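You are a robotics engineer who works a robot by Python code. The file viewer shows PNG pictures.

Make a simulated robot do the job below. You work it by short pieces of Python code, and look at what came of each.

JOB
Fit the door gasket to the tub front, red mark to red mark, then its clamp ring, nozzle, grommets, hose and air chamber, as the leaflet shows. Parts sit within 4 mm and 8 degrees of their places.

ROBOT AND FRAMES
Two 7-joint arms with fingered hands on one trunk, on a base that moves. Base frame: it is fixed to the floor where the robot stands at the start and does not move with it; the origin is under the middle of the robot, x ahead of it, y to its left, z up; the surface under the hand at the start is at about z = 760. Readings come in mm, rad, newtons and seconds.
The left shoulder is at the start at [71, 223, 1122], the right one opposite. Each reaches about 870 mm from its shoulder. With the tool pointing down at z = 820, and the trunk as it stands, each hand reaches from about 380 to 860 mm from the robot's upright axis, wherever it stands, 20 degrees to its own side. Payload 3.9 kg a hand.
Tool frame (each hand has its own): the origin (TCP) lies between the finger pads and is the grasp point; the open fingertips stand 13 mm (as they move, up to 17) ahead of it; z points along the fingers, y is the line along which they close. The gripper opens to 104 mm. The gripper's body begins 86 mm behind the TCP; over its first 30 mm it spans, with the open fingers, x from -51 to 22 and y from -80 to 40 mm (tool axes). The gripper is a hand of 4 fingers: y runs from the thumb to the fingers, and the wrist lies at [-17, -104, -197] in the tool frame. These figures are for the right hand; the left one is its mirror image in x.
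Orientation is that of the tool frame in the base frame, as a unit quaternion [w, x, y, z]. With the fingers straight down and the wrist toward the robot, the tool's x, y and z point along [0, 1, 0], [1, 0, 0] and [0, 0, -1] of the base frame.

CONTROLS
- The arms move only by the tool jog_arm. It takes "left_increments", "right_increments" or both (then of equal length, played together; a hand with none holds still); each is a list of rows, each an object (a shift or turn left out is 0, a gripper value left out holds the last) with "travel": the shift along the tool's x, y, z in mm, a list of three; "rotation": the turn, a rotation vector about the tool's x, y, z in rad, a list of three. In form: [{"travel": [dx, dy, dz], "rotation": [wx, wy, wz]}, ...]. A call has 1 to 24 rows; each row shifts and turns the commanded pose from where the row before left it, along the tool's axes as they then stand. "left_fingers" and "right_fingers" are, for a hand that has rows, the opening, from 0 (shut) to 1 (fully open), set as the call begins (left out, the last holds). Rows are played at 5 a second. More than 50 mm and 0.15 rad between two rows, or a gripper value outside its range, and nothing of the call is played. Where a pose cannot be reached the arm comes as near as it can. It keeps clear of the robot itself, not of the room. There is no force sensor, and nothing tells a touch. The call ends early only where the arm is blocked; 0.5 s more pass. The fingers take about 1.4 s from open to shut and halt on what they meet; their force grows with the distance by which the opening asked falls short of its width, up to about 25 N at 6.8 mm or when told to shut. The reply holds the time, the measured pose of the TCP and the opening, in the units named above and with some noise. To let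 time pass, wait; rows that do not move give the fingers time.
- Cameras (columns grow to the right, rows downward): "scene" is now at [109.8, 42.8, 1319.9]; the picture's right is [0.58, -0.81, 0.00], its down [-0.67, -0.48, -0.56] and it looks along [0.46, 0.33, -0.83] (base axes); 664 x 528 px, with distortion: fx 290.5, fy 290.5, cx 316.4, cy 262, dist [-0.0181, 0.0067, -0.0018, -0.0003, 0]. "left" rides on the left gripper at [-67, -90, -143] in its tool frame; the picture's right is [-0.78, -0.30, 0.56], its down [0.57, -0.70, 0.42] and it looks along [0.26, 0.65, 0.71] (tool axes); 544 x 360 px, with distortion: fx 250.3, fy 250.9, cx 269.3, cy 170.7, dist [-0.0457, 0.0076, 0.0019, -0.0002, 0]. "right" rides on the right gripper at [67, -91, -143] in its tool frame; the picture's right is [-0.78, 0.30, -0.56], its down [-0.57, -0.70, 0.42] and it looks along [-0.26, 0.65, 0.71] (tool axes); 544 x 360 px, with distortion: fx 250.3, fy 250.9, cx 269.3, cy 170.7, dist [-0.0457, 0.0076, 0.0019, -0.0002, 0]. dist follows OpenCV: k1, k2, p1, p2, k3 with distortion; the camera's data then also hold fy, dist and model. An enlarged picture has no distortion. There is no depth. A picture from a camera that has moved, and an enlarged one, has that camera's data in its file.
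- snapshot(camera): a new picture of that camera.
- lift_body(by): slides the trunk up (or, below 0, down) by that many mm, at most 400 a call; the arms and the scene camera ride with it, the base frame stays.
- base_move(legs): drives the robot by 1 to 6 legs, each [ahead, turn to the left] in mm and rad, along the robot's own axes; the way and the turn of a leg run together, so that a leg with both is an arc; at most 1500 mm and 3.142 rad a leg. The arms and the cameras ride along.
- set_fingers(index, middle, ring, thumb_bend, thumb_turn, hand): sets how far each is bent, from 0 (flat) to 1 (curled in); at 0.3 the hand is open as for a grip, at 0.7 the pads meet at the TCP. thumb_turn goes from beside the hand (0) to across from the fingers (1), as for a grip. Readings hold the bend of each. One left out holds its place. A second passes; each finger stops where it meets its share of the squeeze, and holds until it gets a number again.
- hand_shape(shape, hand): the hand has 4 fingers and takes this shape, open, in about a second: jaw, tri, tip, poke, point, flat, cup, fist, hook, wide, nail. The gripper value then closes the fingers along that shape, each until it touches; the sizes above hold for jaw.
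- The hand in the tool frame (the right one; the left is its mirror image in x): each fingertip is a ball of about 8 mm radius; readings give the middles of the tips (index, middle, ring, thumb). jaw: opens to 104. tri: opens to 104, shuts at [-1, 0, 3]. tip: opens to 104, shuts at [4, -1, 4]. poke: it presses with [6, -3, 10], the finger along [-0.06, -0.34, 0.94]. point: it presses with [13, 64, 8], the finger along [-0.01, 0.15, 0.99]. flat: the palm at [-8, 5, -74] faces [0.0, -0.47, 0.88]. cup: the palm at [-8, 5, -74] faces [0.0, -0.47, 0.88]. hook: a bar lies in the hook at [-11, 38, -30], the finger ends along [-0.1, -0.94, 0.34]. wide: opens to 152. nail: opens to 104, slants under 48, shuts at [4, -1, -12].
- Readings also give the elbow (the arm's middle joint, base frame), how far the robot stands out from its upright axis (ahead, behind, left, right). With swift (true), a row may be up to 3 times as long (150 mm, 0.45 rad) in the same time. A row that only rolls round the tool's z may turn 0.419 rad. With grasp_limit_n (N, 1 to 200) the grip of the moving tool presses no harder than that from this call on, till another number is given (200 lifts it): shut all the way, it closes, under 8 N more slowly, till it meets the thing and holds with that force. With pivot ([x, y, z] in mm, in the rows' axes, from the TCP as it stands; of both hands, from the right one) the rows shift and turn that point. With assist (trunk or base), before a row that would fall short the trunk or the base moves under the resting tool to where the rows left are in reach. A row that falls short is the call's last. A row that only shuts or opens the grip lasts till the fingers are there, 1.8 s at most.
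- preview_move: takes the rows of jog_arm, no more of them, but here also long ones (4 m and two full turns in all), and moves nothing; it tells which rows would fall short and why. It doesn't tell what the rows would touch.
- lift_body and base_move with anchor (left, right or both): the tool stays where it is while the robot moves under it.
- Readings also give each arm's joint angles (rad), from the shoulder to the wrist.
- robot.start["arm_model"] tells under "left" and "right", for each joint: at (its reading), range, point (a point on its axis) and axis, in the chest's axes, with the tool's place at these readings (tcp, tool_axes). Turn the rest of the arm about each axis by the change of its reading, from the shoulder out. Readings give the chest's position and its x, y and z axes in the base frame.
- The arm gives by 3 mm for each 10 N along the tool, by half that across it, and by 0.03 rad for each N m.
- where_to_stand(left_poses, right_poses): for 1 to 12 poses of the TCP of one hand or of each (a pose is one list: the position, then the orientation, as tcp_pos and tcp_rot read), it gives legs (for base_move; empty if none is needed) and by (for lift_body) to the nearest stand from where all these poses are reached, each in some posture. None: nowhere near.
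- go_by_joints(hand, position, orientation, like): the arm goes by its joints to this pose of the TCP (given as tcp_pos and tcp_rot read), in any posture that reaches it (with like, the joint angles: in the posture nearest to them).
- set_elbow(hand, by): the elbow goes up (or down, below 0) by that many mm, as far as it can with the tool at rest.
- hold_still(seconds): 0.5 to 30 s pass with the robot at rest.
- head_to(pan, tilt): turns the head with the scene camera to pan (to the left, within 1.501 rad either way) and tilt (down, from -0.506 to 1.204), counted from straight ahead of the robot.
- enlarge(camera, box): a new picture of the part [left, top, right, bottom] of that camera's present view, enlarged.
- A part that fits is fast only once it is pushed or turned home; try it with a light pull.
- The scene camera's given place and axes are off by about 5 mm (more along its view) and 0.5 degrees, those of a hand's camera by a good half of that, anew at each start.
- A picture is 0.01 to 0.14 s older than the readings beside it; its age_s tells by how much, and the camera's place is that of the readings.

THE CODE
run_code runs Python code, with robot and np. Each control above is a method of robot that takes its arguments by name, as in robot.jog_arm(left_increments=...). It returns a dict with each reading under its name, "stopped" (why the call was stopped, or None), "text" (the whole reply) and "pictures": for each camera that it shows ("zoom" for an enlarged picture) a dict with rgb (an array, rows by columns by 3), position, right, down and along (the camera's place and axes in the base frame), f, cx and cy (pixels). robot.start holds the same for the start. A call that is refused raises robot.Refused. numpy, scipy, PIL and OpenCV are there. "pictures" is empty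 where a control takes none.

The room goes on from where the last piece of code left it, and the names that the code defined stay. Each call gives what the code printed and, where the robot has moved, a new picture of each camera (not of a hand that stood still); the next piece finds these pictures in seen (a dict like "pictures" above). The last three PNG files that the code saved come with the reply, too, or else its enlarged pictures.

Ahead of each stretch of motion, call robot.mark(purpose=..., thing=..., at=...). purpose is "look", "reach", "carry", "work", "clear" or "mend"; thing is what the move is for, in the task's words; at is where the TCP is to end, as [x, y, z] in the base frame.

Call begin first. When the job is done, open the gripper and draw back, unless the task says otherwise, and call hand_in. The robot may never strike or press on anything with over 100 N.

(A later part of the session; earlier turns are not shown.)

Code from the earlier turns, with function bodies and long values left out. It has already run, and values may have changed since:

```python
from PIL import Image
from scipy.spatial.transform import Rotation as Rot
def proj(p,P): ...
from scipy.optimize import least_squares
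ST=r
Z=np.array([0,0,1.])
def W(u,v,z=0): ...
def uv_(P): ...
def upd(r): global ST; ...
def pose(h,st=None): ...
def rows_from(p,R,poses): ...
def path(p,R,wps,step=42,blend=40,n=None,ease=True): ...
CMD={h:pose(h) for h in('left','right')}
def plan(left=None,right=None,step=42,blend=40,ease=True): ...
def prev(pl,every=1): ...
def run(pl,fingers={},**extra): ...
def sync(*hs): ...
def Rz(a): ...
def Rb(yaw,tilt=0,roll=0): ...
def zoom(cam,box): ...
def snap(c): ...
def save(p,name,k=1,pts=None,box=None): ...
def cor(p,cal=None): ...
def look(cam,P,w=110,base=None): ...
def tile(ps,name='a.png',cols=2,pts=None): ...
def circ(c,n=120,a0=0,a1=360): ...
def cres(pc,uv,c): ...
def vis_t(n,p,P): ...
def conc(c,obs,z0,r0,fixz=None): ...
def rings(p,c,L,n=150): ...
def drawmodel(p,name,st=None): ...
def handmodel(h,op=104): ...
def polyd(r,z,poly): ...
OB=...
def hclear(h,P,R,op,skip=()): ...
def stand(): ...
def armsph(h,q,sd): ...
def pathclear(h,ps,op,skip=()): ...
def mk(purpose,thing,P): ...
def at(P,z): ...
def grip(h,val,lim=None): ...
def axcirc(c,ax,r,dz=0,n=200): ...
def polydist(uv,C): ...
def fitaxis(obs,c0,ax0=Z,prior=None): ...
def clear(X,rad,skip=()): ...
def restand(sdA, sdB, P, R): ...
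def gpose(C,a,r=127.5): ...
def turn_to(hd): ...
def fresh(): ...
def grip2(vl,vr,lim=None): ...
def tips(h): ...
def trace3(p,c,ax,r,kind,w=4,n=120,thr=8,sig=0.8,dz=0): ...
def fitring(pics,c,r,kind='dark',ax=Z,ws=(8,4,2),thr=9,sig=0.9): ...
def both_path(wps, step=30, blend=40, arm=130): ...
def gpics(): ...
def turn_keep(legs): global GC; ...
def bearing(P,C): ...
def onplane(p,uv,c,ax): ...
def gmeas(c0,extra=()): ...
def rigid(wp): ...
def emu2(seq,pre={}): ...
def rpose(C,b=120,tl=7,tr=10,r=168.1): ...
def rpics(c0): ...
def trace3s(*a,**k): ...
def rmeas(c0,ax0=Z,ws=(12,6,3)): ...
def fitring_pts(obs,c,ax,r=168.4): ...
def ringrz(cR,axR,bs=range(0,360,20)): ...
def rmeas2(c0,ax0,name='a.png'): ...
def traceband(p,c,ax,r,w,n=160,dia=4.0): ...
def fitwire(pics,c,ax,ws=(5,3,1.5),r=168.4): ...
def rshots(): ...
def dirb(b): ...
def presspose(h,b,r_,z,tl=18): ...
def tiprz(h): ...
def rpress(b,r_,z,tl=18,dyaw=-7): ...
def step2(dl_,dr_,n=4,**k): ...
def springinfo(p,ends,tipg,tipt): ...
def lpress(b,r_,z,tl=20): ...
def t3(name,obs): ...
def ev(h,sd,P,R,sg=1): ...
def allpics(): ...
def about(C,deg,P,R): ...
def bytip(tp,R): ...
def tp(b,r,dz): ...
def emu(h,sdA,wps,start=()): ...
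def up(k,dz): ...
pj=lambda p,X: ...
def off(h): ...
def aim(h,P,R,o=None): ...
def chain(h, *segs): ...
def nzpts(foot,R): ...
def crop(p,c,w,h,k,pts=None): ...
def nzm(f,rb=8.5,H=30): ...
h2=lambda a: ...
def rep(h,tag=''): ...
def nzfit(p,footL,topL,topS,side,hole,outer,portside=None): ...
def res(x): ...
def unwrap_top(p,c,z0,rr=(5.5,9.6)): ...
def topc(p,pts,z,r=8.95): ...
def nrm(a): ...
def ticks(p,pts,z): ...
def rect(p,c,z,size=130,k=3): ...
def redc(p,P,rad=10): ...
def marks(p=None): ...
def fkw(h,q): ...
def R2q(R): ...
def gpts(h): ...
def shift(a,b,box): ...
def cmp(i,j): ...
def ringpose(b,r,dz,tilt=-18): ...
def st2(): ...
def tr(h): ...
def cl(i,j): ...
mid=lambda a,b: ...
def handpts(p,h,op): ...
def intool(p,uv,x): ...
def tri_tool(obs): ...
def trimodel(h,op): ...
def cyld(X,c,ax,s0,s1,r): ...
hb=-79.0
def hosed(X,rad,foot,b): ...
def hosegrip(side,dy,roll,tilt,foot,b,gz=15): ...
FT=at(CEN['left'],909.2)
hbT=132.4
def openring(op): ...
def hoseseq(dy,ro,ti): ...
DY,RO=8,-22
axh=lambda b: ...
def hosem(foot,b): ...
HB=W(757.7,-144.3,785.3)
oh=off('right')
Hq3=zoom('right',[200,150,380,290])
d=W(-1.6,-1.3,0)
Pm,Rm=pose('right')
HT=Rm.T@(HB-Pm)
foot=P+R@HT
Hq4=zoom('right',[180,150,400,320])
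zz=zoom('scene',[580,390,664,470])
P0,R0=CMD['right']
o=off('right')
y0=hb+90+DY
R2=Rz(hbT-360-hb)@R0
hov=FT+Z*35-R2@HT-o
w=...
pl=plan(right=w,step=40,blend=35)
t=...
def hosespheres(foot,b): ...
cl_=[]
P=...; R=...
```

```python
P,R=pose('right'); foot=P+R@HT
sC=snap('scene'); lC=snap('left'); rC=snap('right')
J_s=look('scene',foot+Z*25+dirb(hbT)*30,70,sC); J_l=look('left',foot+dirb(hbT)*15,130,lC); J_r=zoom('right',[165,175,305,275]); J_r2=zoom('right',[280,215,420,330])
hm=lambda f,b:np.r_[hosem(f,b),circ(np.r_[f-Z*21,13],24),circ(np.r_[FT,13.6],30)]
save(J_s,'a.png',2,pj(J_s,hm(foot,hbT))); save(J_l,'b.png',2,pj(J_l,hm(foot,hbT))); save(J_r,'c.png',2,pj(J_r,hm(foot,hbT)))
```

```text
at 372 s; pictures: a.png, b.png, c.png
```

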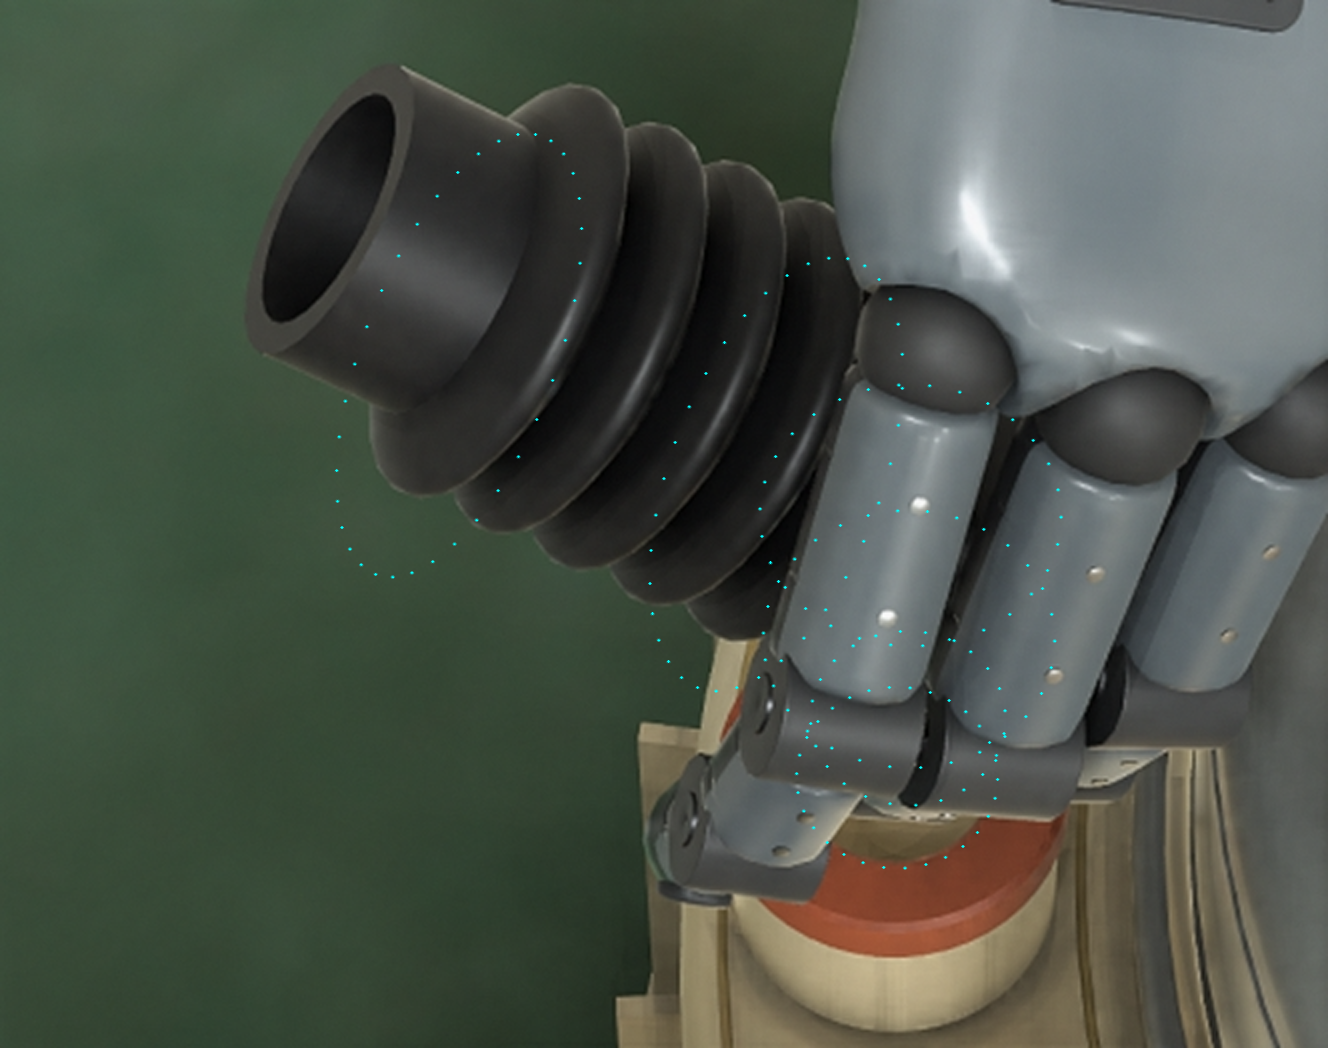

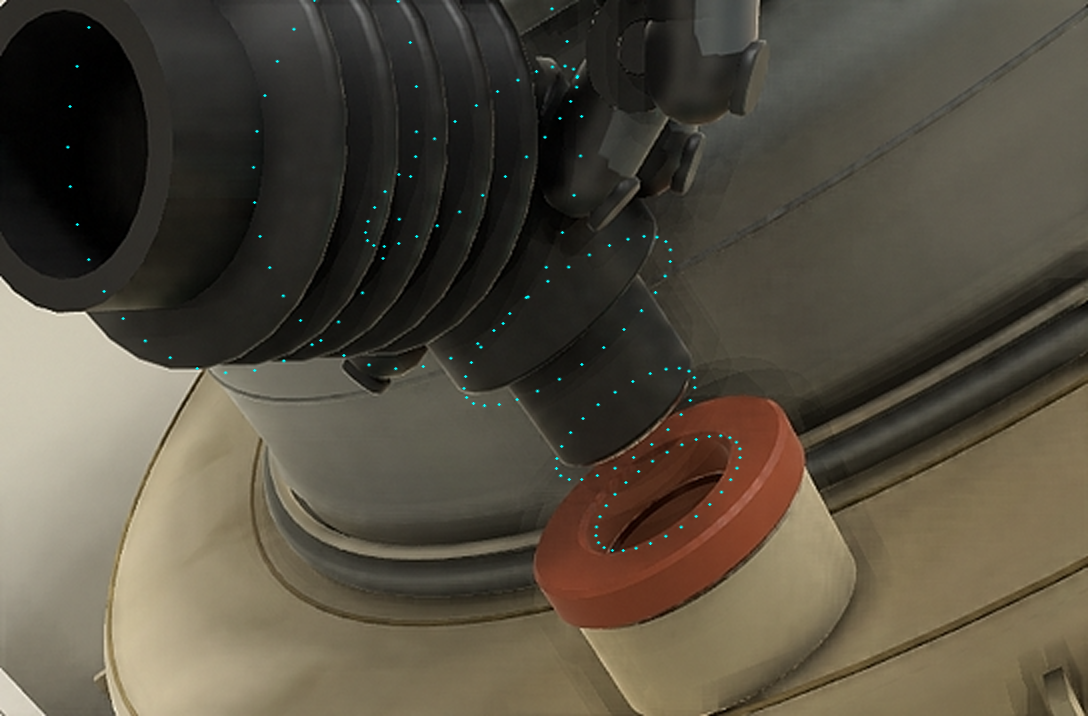

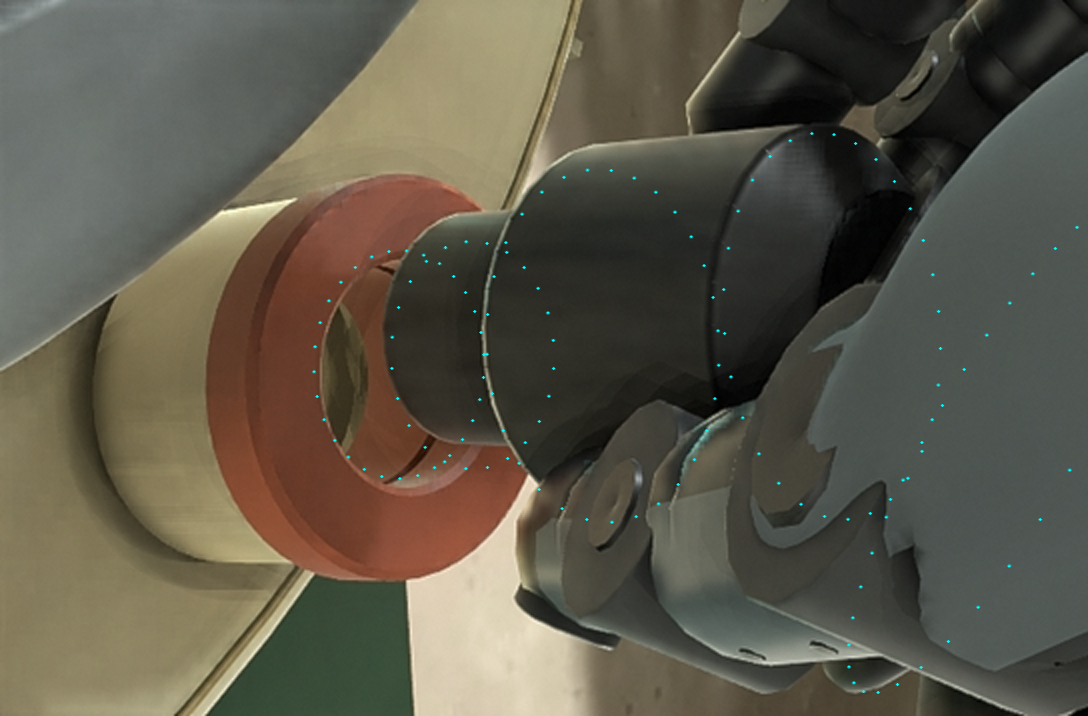

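```python
def hpose(x):
    Rr=Rot.from_rotvec(np.array([x[3],x[4],0])).as_matrix(); return np.array(x[:3]),Rr@Z,Rr@axh(x[5])
OBS=[(J_r,'peg',[(455,214),(415,240),(390,295),(386,350),(405,410),(440,440)]),(J_r,'foot',[(580,148),(535,185),(500,250),(485,320),(492,400),(525,470)]),(J_r,'top',[(790,128),(745,170),(718,240),(708,320),(715,390)]),
 (J_l,'peg',[(690,375),(675,410),(640,440),(600,462),(570,462)]),(J_l,'foot',[(655,235),(640,275),(590,330),(530,375),(480,392)]),(J_l,'in',[(95,15),(130,60),(147,140),(135,215),(95,265),(50,278)]),(J_l,'out',[(150,60),(172,140),(160,230),(110,295),(60,312)]),
 (J_s,'in',[(380,95),(396,130),(380,205),(335,280),(285,322),(263,290),(285,200),(335,125)]),(J_s,'out',[(395,65),(413,110),(390,215),(335,305),(270,353),(246,310),(275,195),(335,100)])]
GO=[(J_r,[(330,200),(283,260),(260,345),(265,440),(300,520),(350,570)]),(J_l,[(765,405),(775,440),(735,510),(660,570),(580,600),(545,585)]),(J_s,[(790,900),(840,917),(900,922),(960,908),(1020,870),(1055,825)])]
SH={}
for p,uv in GO:
    pc=cor(p); f=lambda x:polydist(h2(uv),proj(pc,circ(np.r_[FT,23.2],200))+x)
    s=least_squares(f,[0.5,0.5]); SH[p['cam']]=s.x; print(p['cam'],'grommet px shift',s.x.round(1),(s.x*((FT-pc['position'])@pc['along'])/p['f']).round(1),np.abs(s.fun).mean().round(2))
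def hres(x,use=True):
    f,az,ab=hpose(x); c=f+az*28.3; o=[]
    for p,k,uv in OBS:
        C_={'peg':axcirc(f,az,x[6],-x[7]),'foot':axcirc(f,az,x[8],0),'top':axcirc(f,az,19,30.7),'in':axcirc(c,ab,x[9],x[11]),'out':axcirc(c,ab,x[10],x[11])}[k]
        pc=cor(p); o.append(polydist(h2(uv),proj(pc,C_)+(SH[p['cam']] if use else 0))*((f-pc['position'])@pc['along'])/p['f'])
    return np.concatenate(o)
for use in(True,False):
    s=least_squares(hres,np.r_[foot,0,0,hbT,13,21,20,16,20,95],x_scale=[1,1,1,.02,.02,1,1,1,1,1,1,1],args=(use,)); x=s.x; f,az,ab=hpose(x)
    print('foot',uv_(f).round(1),'tilt',np.degrees(uv_(az)[:2]).round(1),'bearing',x[5].round(1),'dims',x[6:].round(1),'res',np.abs(s.fun).mean().round(2),'peg-hole',uv_(f-az*x[7]-FT).round(1))
    if use: xH=x.copy()
def hand_from_cam(p,h):
    return np.array(p['position'])
print(uv_(foot).round(1), uv_(np.array(rC['position'])-(P+R@np.array([67,-91,-143.]))).round(1))
```

```text
right grommet px shift [4.8 5.1] [1.2 1.2] 1.93
left grommet px shift [-7.1  3. ] [-2.5  1. ] 1.2
scene grommet px shift [-3.3 -4.8] [-0.9 -1.3] 1.18
foot [443.7 518.4 945.8] tilt [3.  2.3] bearing 128.2 dims [13.5 22.  18.9 14.9 18.8 90.2] res 0.32 peg-hole [ 2.5 -4.5 14.6]
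foot [443.5 519.9 946.7] tilt [3.3 2.6] bearing 128.1 dims [13.4 22.  18.8 14.9 18.8 89.7] res 0.38 peg-hole [ 2.3 -3.1 15.5]
[441.6 521.6 944.6] [0.  0.4 0.5]
at 372 s; pictures: none, as the robot has not moved
```

```python
f,az,ab=hpose(xH); pegb=f-az*22+W(-0.1,0.6); Pm,Rm=pose('right')
Rc=Rz(hbT-xH[5])@Rot.from_rotvec(np.cross(az,Z)).as_matrix()
P0,R0=CMD['right']; Pn=FT+Z*5+Rc@(Pm-pegb)-(Pm-P0)
ps=path(P0,R0,[(Pn,Rc@R0)],n=4); print(prev({'right':ps}).split('\n')[0][:200])
r=run({'right':ps}); rep('right'); oH=off('right')
ft2=FT+Z*27
J_l2=look('left',FT+Z*12,80); J_r3=zoom('right',[175,180,295,270]); J_s2=look('scene',ft2+Z*25+dirb(hbT)*30,70)
def hm2(f,b): return np.r_[circ(np.r_[f,18.9],30),circ(np.r_[f-Z*22,13.4],24),circ(np.r_[FT,23.2],40),axcirc(f+Z*28.3,axh(b),18.8,90,30)]
save(J_s2,'a.png',2,pj(J_s2,hm2(ft2,hbT))+SH['scene']); save(J_l2,'b.png',2,pj(J_l2,hm2(ft2,hbT))+SH['left']*J_l2['f']/J_l['f']); save(J_r3,'c.png',2,pj(J_r3,hm2(ft2,hbT)))
```

```text
every row is in reach
 tcp [437.  524.6 960.2] err [0.5 1.4 2.3] 0.004 w 34.2 [[9.6, 25.1, 3.8], [-11.6, 21.0, 1.4], [-33.0, 44.8, 0.4], [6.1, -24.2, 5.8]] None
at 373 s; pictures: scene, right, a.png, b.png, c.png
```

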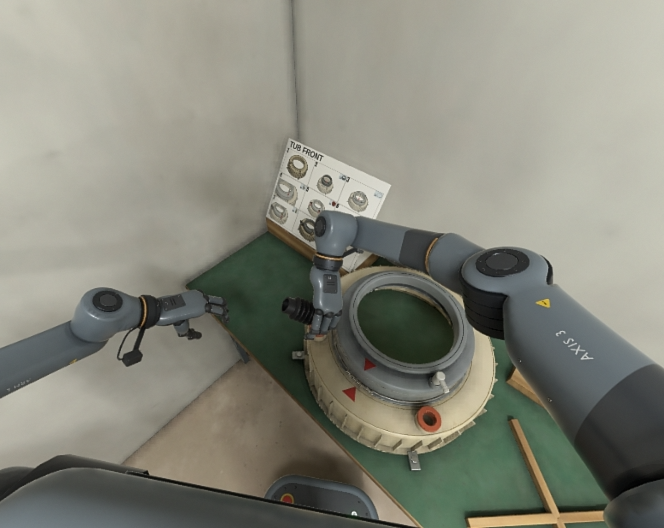

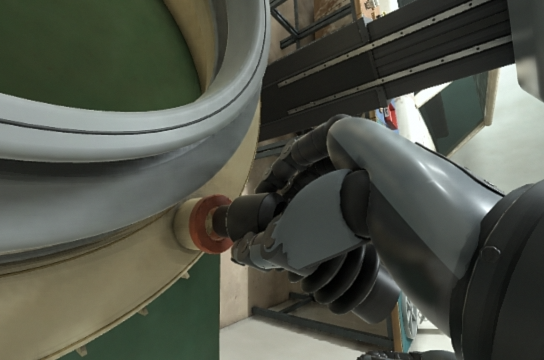

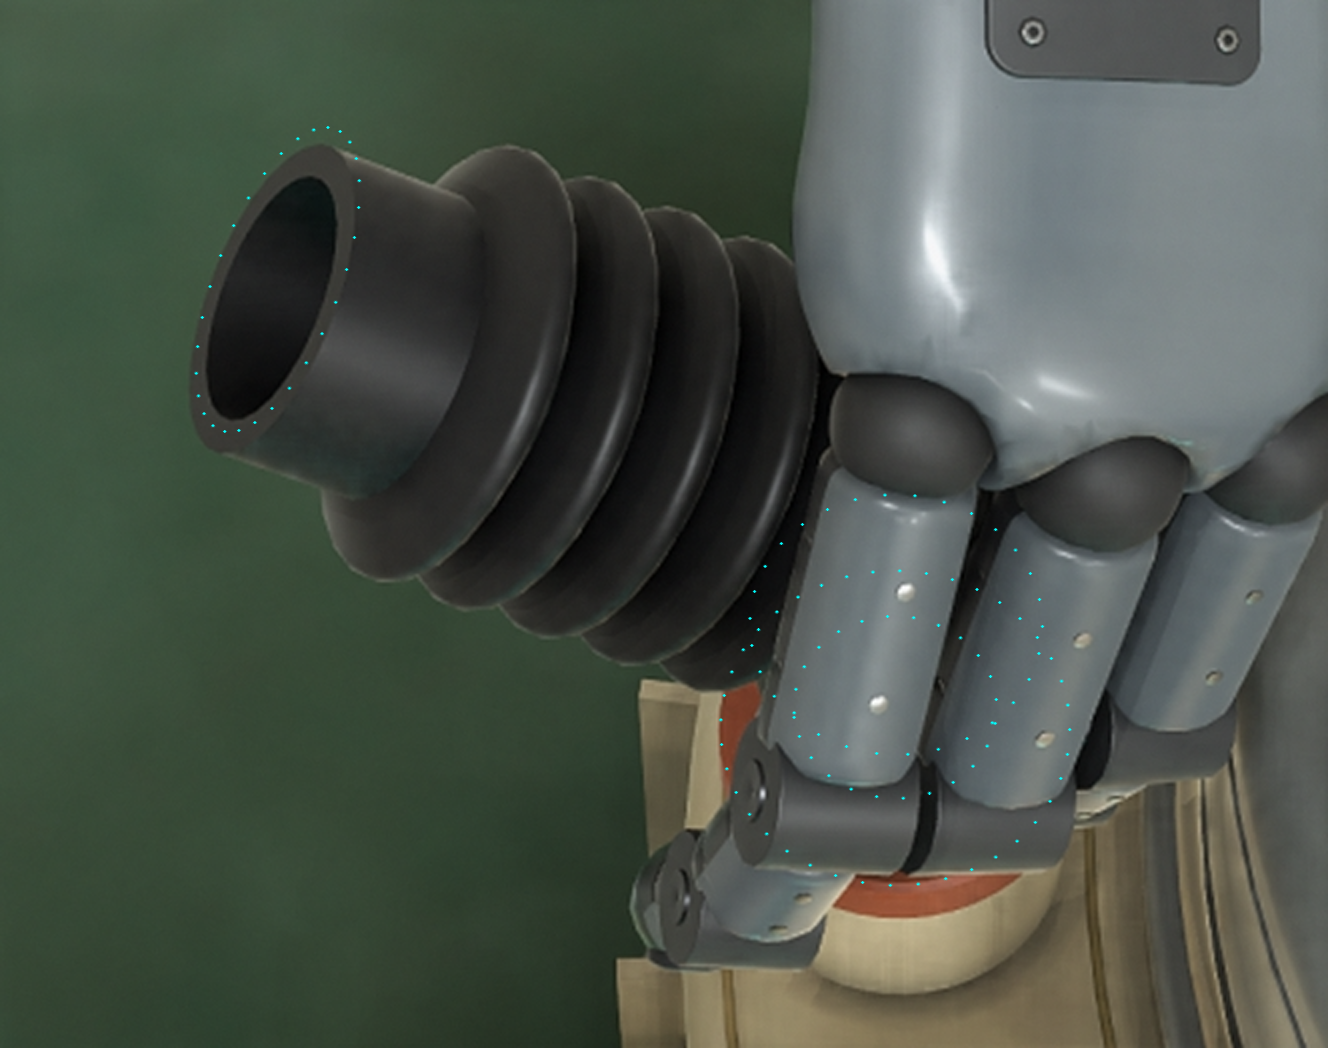

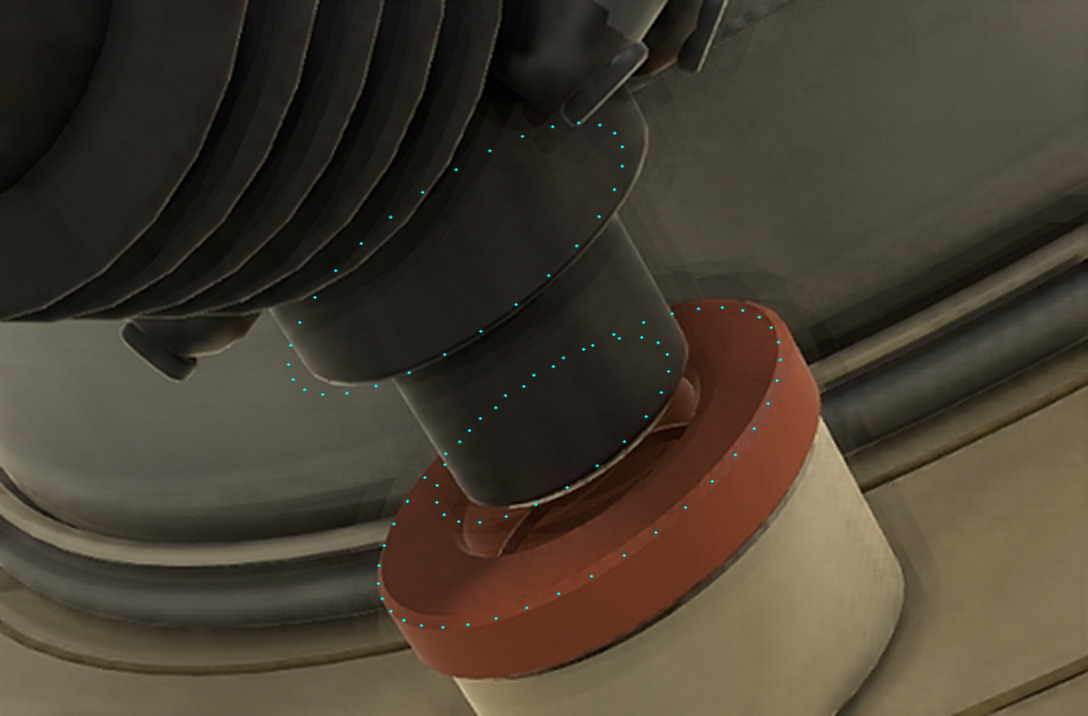

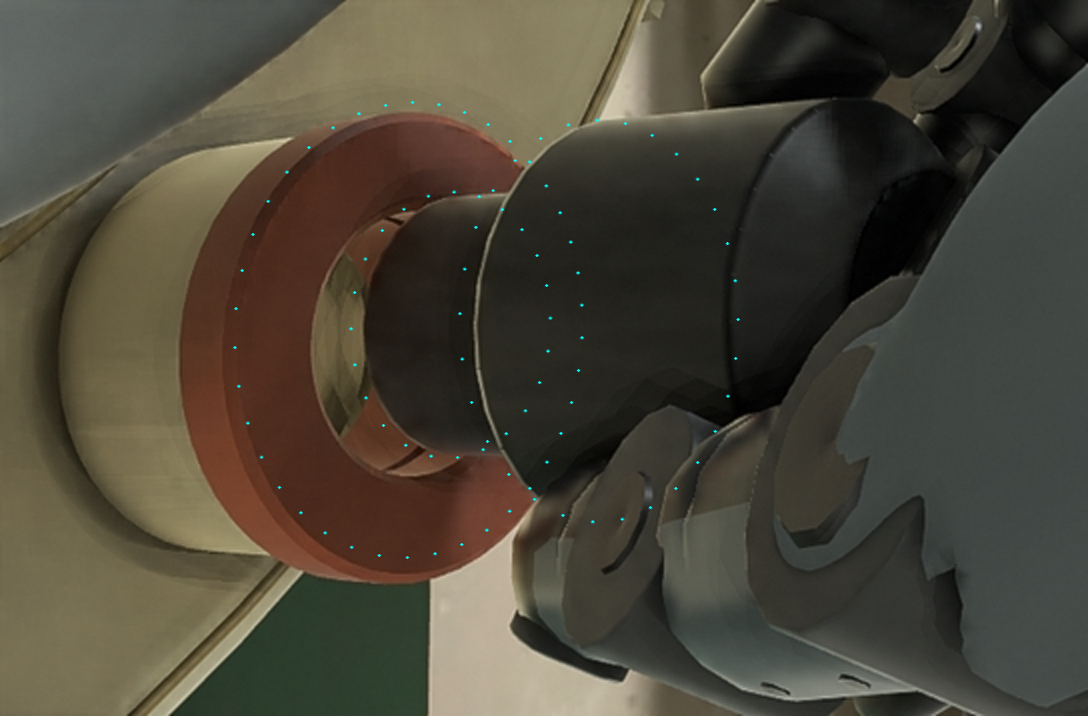

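```python
P0,R0=CMD['right']; d=W(2.0,1.6)
r=run({'right':[(P0+d*0.9-Z*1.5,R0),(P0+d-Z*4,R0),(P0+d-Z*6.5,R0),(P0+d-Z*9,R0),(P0+d-Z*11,R0)]}); rep('right'); print(uv_(off('right')-oH).round(1))
J_l3=look('left',FT+Z*12,80); J_r4=zoom('right',[175,180,295,270]); tile([J_l3,J_r4],'a.png'); im=Image.open('a.png'); im.resize((im.width*5//4,im.height*5//4),Image.LANCZOS).save('a.png')
```

```text
tcp [438.2 525.1 948.4] err [-0.3  0.3  1.5] 0.004 w 34.2 [[8.5, 25.8, 4.7], [-11.6, 21.0, 1.4], [-33.0, 44.8, 0.4], [6.1, -24.2, 5.8]] None
[-0.8 -1.2 -0.8]
at 374 s; pictures: scene, right, a.png
```

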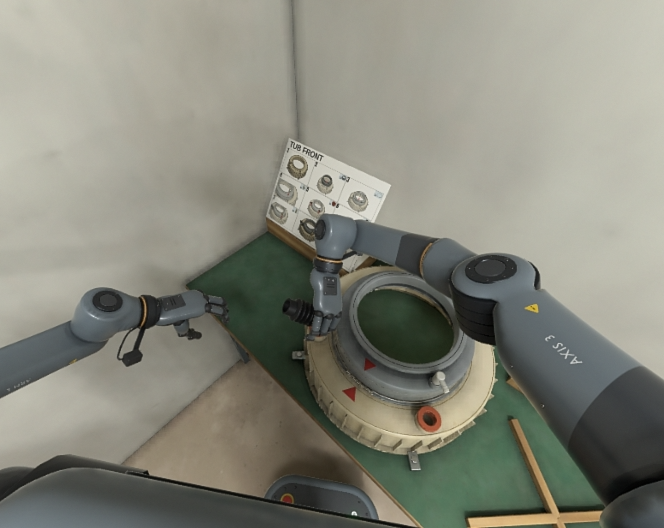

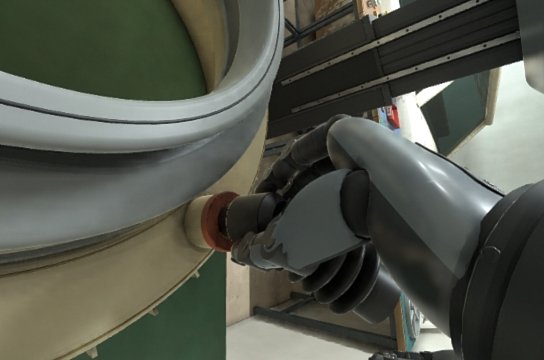

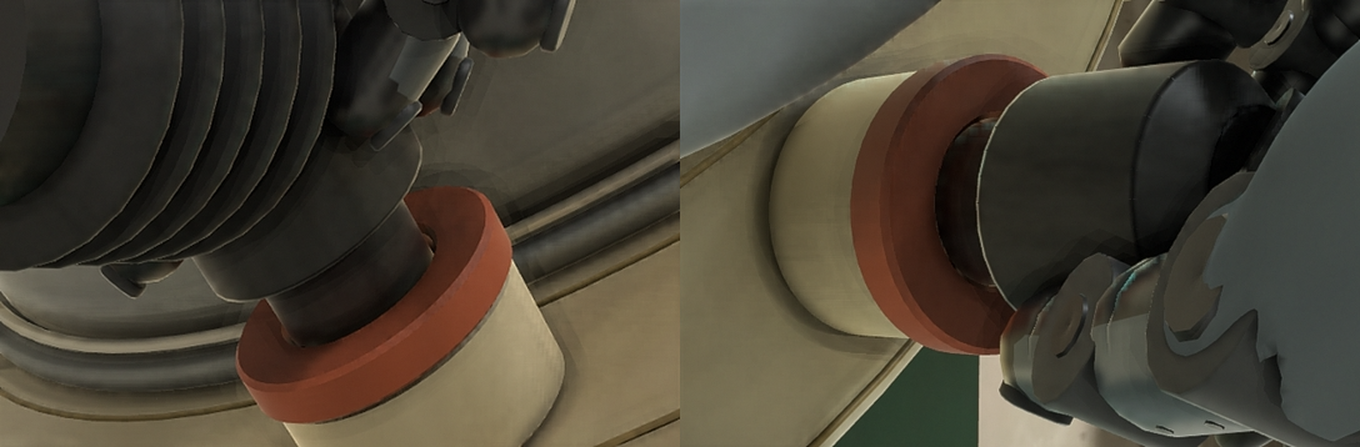

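```python
import inspect
import dis
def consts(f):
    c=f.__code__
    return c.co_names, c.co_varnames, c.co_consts
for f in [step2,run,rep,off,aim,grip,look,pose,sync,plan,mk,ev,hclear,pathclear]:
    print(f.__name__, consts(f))
print(OB)
rep('right','now')
print(tips('right'))
print(CMD)
```

```text
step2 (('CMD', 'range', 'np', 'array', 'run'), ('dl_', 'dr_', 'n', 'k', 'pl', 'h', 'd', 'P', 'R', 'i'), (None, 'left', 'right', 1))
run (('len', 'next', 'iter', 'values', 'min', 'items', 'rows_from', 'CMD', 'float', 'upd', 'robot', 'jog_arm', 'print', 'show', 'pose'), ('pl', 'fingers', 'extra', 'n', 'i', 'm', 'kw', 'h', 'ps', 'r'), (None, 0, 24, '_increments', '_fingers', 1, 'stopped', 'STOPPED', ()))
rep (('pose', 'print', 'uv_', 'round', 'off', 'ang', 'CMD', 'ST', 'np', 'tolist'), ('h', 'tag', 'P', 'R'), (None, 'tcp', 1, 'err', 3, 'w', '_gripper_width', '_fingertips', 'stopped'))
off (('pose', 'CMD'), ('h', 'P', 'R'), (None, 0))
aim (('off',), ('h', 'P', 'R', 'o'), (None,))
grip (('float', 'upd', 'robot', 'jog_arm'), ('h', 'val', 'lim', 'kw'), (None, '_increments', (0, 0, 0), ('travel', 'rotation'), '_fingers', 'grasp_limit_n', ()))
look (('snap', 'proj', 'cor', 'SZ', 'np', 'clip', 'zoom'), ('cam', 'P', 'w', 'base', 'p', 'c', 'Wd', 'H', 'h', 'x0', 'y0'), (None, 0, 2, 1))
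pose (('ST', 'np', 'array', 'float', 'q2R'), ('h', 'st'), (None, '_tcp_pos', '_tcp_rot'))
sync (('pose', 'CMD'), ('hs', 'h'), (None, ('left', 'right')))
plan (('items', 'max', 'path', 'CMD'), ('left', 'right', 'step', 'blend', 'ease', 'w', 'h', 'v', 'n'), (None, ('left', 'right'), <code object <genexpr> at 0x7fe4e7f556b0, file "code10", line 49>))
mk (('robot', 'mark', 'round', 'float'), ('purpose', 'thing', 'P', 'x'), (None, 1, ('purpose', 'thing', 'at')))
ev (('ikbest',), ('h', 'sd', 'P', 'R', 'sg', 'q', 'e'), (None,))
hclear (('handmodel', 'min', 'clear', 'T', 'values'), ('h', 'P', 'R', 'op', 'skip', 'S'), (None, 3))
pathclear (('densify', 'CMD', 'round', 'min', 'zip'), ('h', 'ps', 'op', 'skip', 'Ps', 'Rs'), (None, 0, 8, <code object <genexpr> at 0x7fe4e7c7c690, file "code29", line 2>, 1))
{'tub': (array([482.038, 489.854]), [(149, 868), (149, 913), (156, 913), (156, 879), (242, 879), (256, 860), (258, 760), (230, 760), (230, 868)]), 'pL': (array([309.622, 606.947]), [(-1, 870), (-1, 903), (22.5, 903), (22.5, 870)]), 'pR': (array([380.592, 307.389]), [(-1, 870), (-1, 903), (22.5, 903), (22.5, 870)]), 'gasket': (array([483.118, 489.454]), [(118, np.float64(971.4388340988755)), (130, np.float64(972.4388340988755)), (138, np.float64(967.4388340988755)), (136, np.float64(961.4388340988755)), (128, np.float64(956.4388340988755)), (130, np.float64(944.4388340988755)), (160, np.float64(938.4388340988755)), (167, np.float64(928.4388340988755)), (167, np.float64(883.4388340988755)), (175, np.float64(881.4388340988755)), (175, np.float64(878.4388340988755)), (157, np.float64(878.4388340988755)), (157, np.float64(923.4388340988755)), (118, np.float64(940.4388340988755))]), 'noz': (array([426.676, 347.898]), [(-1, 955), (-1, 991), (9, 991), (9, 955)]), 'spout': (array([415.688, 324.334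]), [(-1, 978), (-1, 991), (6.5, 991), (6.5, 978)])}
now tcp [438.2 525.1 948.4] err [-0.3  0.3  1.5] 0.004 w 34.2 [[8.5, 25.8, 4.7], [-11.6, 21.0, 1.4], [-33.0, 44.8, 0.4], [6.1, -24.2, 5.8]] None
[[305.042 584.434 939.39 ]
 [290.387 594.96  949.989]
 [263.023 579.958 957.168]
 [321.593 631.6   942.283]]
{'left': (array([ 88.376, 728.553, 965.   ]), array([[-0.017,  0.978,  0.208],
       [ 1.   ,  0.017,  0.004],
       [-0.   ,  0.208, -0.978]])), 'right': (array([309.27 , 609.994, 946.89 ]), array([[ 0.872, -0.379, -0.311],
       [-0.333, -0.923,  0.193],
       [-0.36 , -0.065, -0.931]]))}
at 374 s; pictures: none, as the robot has not moved
```

```python
Pp=W(440,522,915)
a=look('left',Pp,70); b=look('right',Pp,110); c=look('scene',Pp,70)
tile([a,b,c],'a.png',cols=2)
```

```text
at 374 s; pictures: a.png
```

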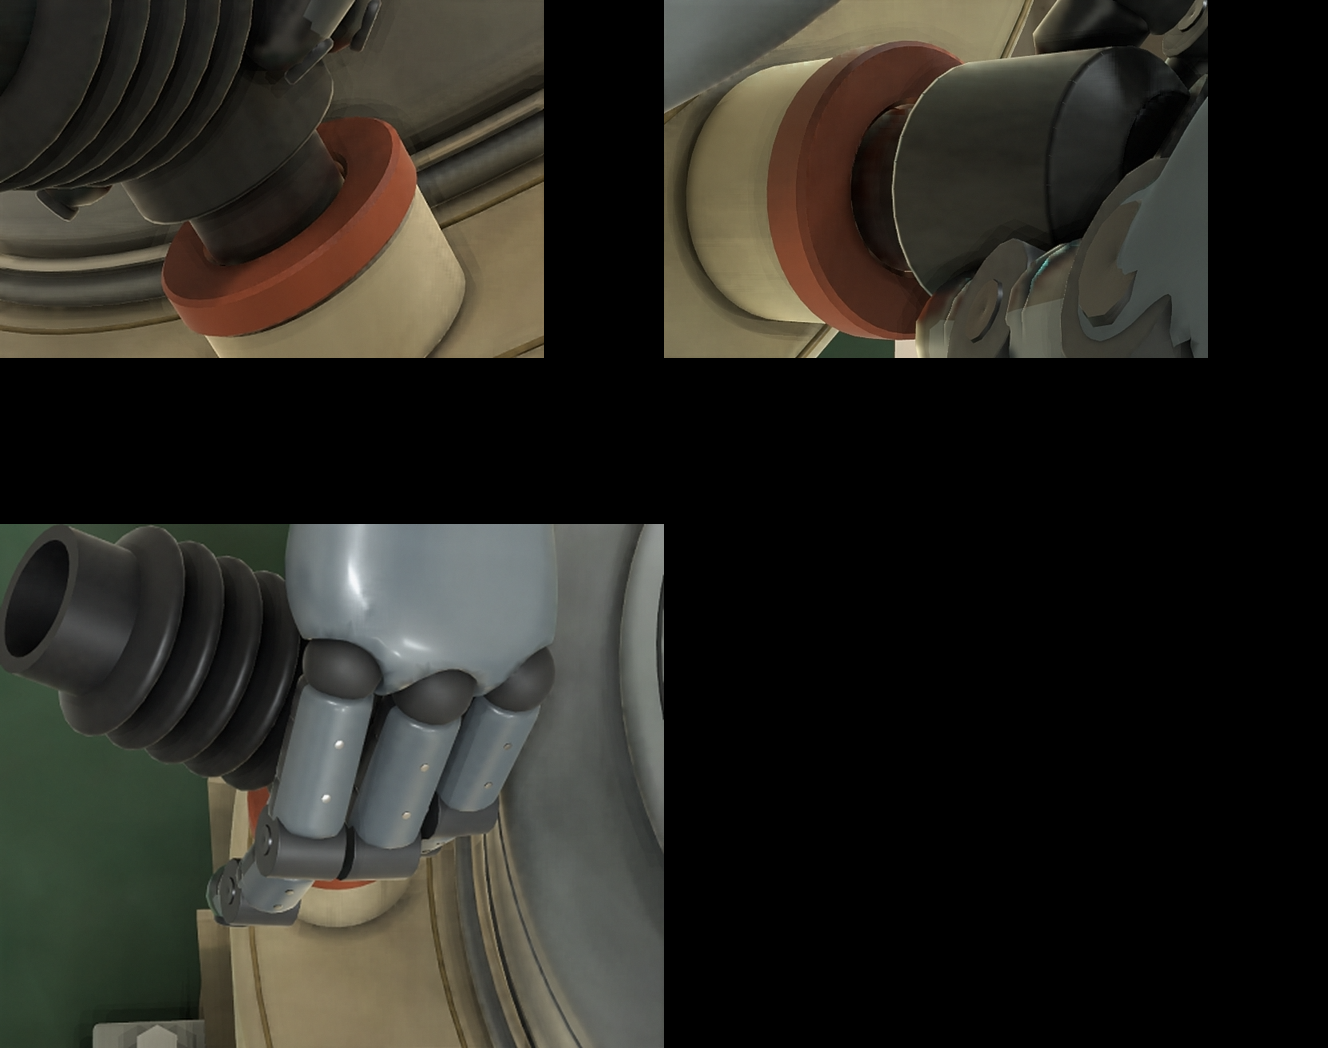

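```python
P,R=CMD['right']
mk('work','hose',P-Z*17)
step2(None,-Z*16,n=4) if False else None
pl={'right':[(P-Z*16*(i+1)/4,R) for i in range(4)]}
run(pl)
rep('right','down16')
a=look('left',Pp,70); b=look('right',Pp,110)
tile([a,b],'a.png',cols=2)
```

```text
down16 tcp [438.7 526.  933.5] err [0.1 1.2 2.6] 0.001 w 34.2 [[8.5, 25.8, 4.7], [-11.6, 21.0, 1.4], [-33.0, 44.8, 0.4], [5.7, -22.8, 5.6]] None
at 375 s; pictures: scene, right, a.png
```

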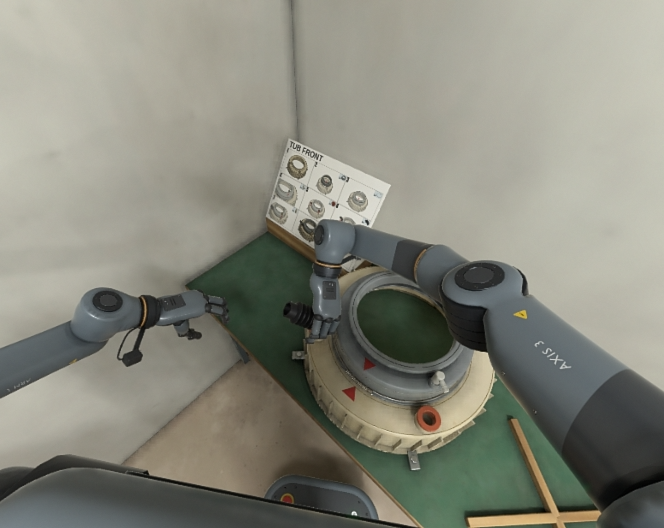

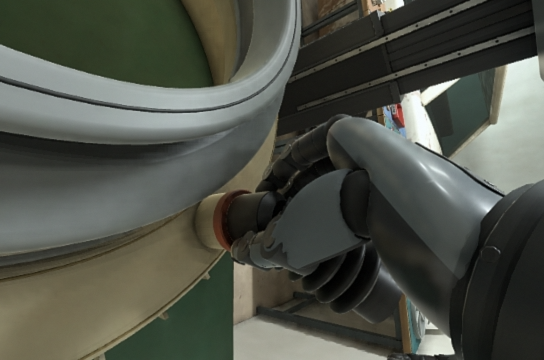

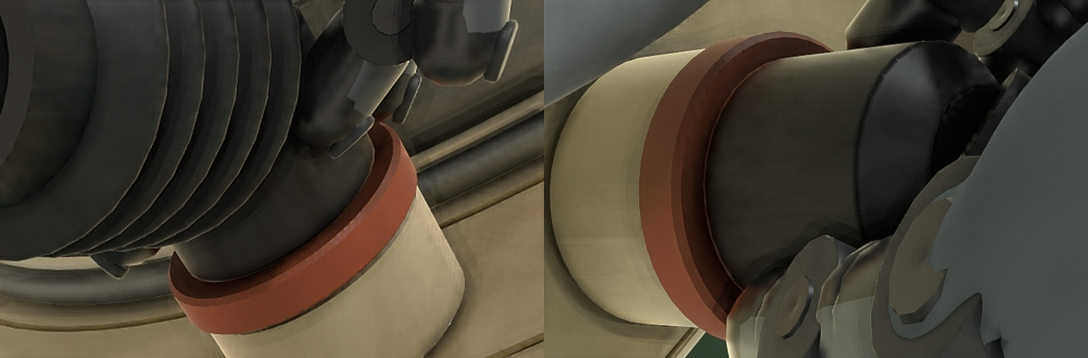

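```python
P,R=CMD['right']
pl={'right':[(P-Z*5*(i+1)/2,R) for i in range(2)]}
run(pl)
rep('right','press5')
a=look('left',Pp,70); b=look('right',Pp,110)
tile([a,b],'a.png',cols=2)
```

```text
press5 tcp [438.9 526.2 933.1] err [0.4 1.5 7.2] 0.005 w 34.1 [[8.6, 27.5, 3.7], [-10.7, 21.2, 1.7], [-33.0, 44.8, 0.4], [5.5, -22.0, 6.0]] None
at 376 s; pictures: scene, a.png
```

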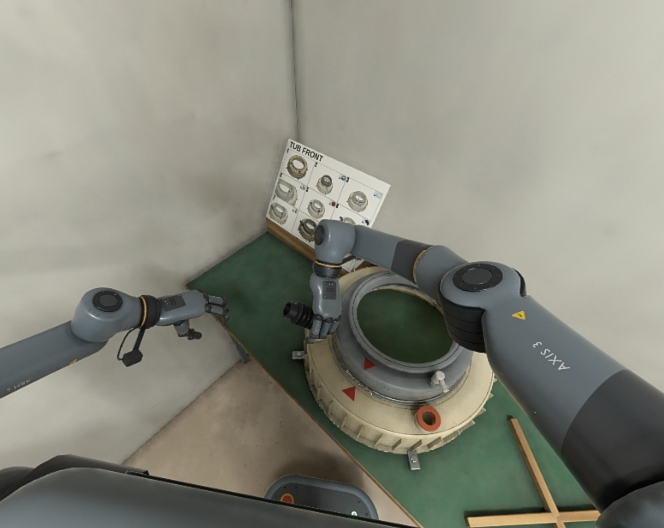

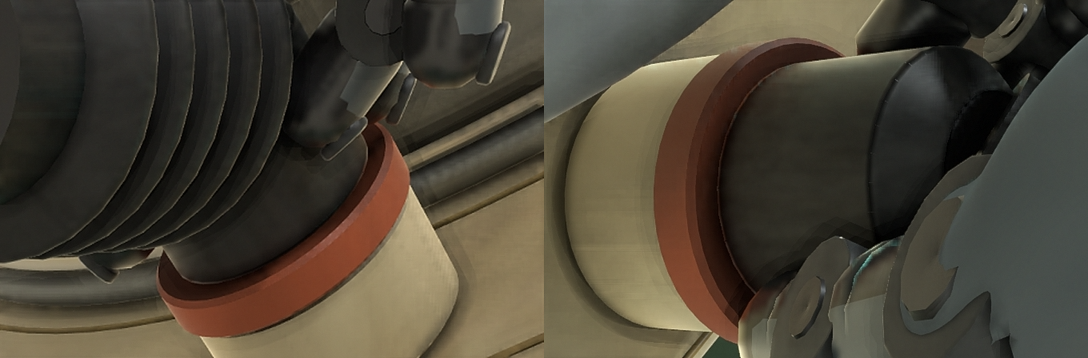

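```python
P,R=CMD['right']
pl={'right':[(P-Z*4.5*(i+1)/2,R) for i in range(2)]}
run(pl)
rep('right','press9.5')
a=look('left',Pp,70); b=look('right',Pp,110)
tile([a,b],'a.png',cols=2)
```

```text
press9.5 tcp [438.2 526.6 930. ] err [-0.4  1.8  8.6] 0.007 w 34.1 [[9.4, 26.2, 3.1], [-10.9, 21.2, 1.1], [-33.0, 44.8, 0.4], [4.8, -21.7, 5.5]] None
at 377 s; pictures: scene, a.png
```

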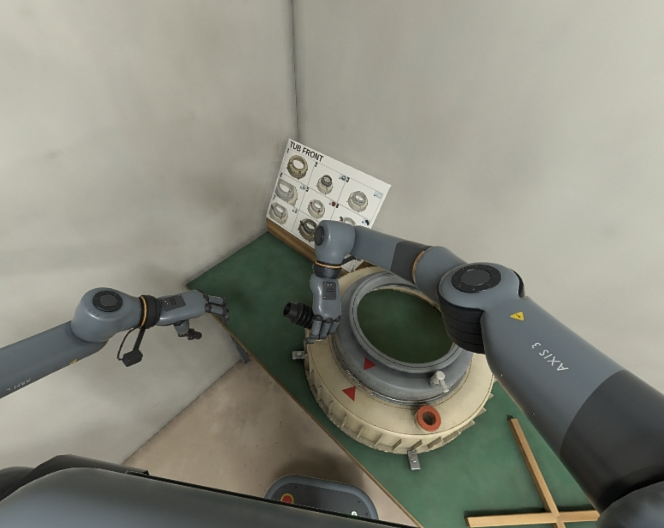

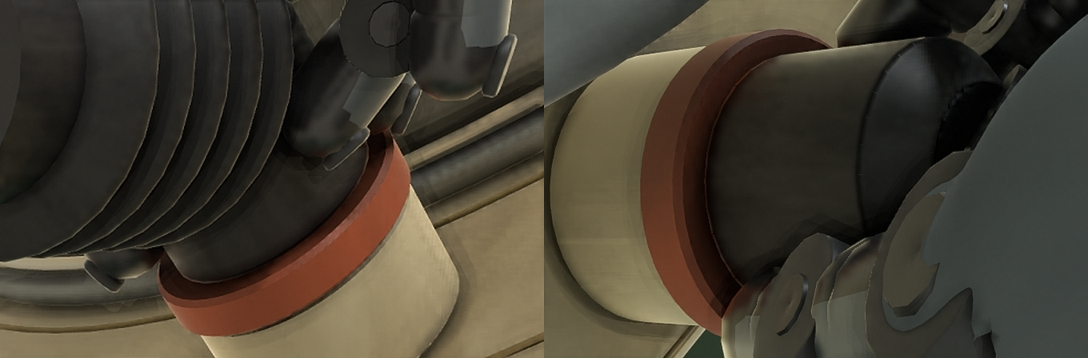

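```python
a=zoom('scene',[255,130,400,245]); save(a,'a.png',k=2)
b=zoom('scene',[270,280,360,352]); save(b,'b.png',k=1)
print(hbT)
```

```text
132.4
at 377 s; pictures: a.png, b.png
```

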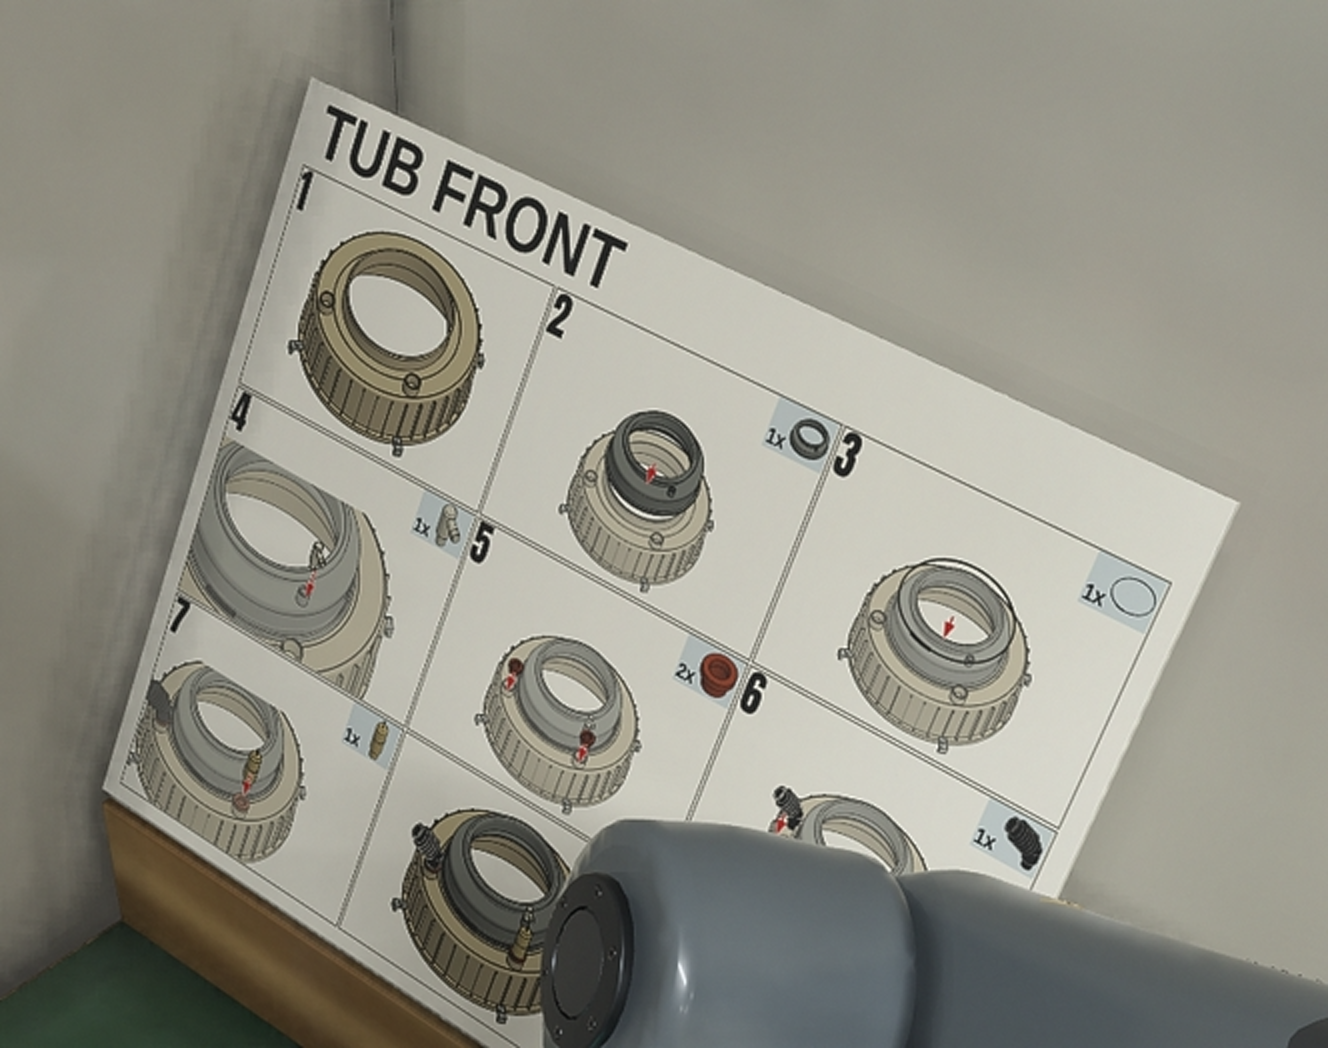

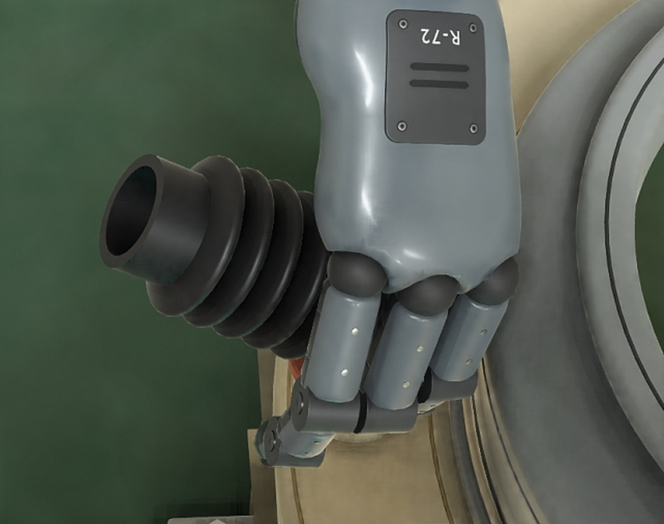

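```python
boxL=None
a0=look('left',Pp,70)
P,R=CMD['right']
mk('work','hose',P+Z*9.5)
pl={'right':[(P+Z*9.5*(i+1)/3,R) for i in range(3)]}
run(pl)
rep('right','pull')
a=look('left',Pp,70); b=look('right',Pp,110)
tile([a0,a,b],'a.png',cols=2)
```

```text
pull tcp [438.5 526.3 930.4] err [-0.   1.6 -0.5] 0.005 w 33.9 [[9.8, 27.1, 4.5], [-11.6, 21.6, 2.4], [-33.0, 44.8, 0.4], [5.3, -22.0, 5.8]] None
at 378 s; pictures: scene, a.png
```

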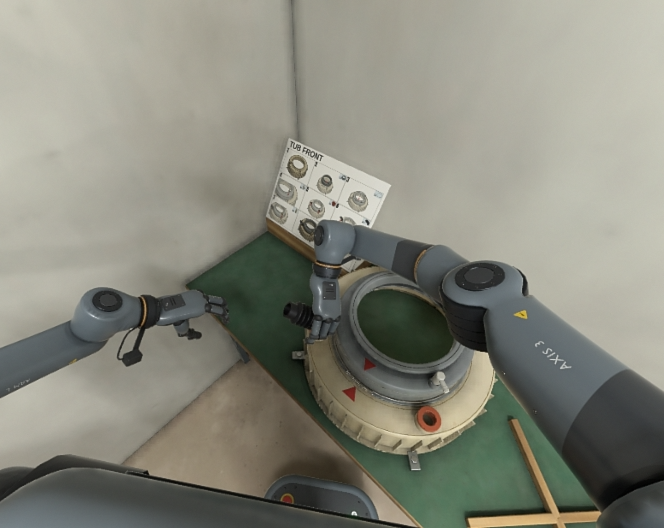

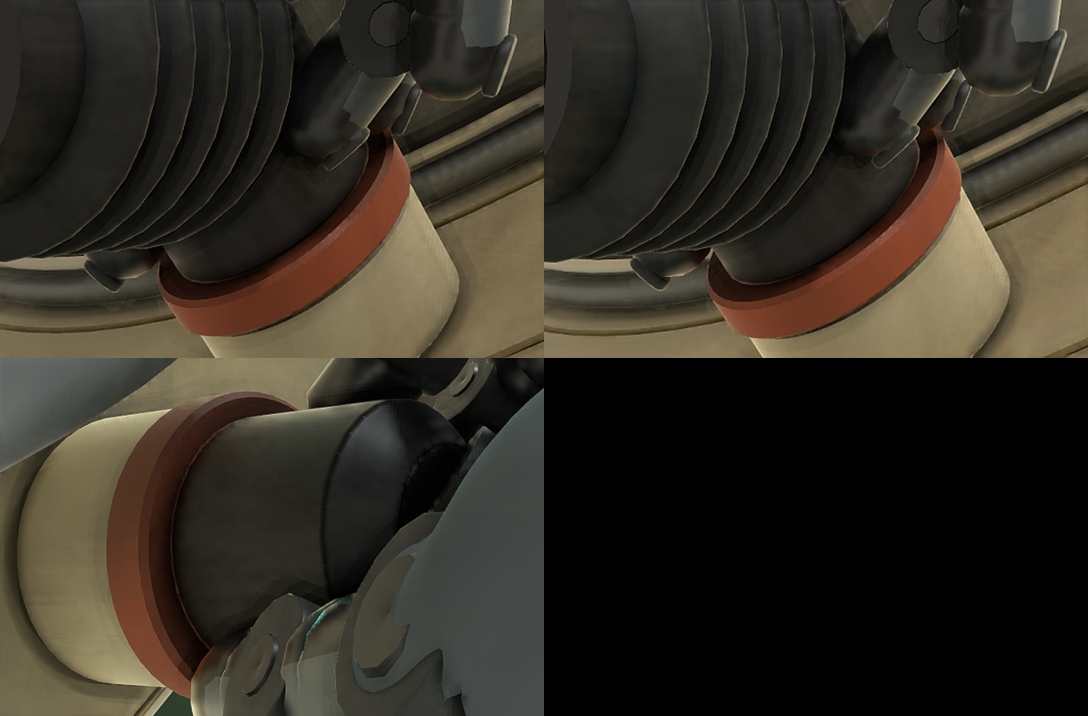

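```python
P,R=CMD['right']
pl={'right':[(P+Z*2.0,R)]}
run(pl)
rep('right','pull2')
a=look('left',Pp,70); b=look('right',Pp,110)
tile([a0,a,b],'a.png',cols=2)
```

```text
pull2 tcp [438.6 526.3 930.8] err [ 0.1  1.5 -2.1] 0.004 w 34.0 [[9.8, 27.1, 4.5], [-11.4, 22.4, 1.9], [-33.0, 44.8, 0.4], [5.3, -22.0, 5.8]] None
at 378 s; pictures: scene, a.png
```

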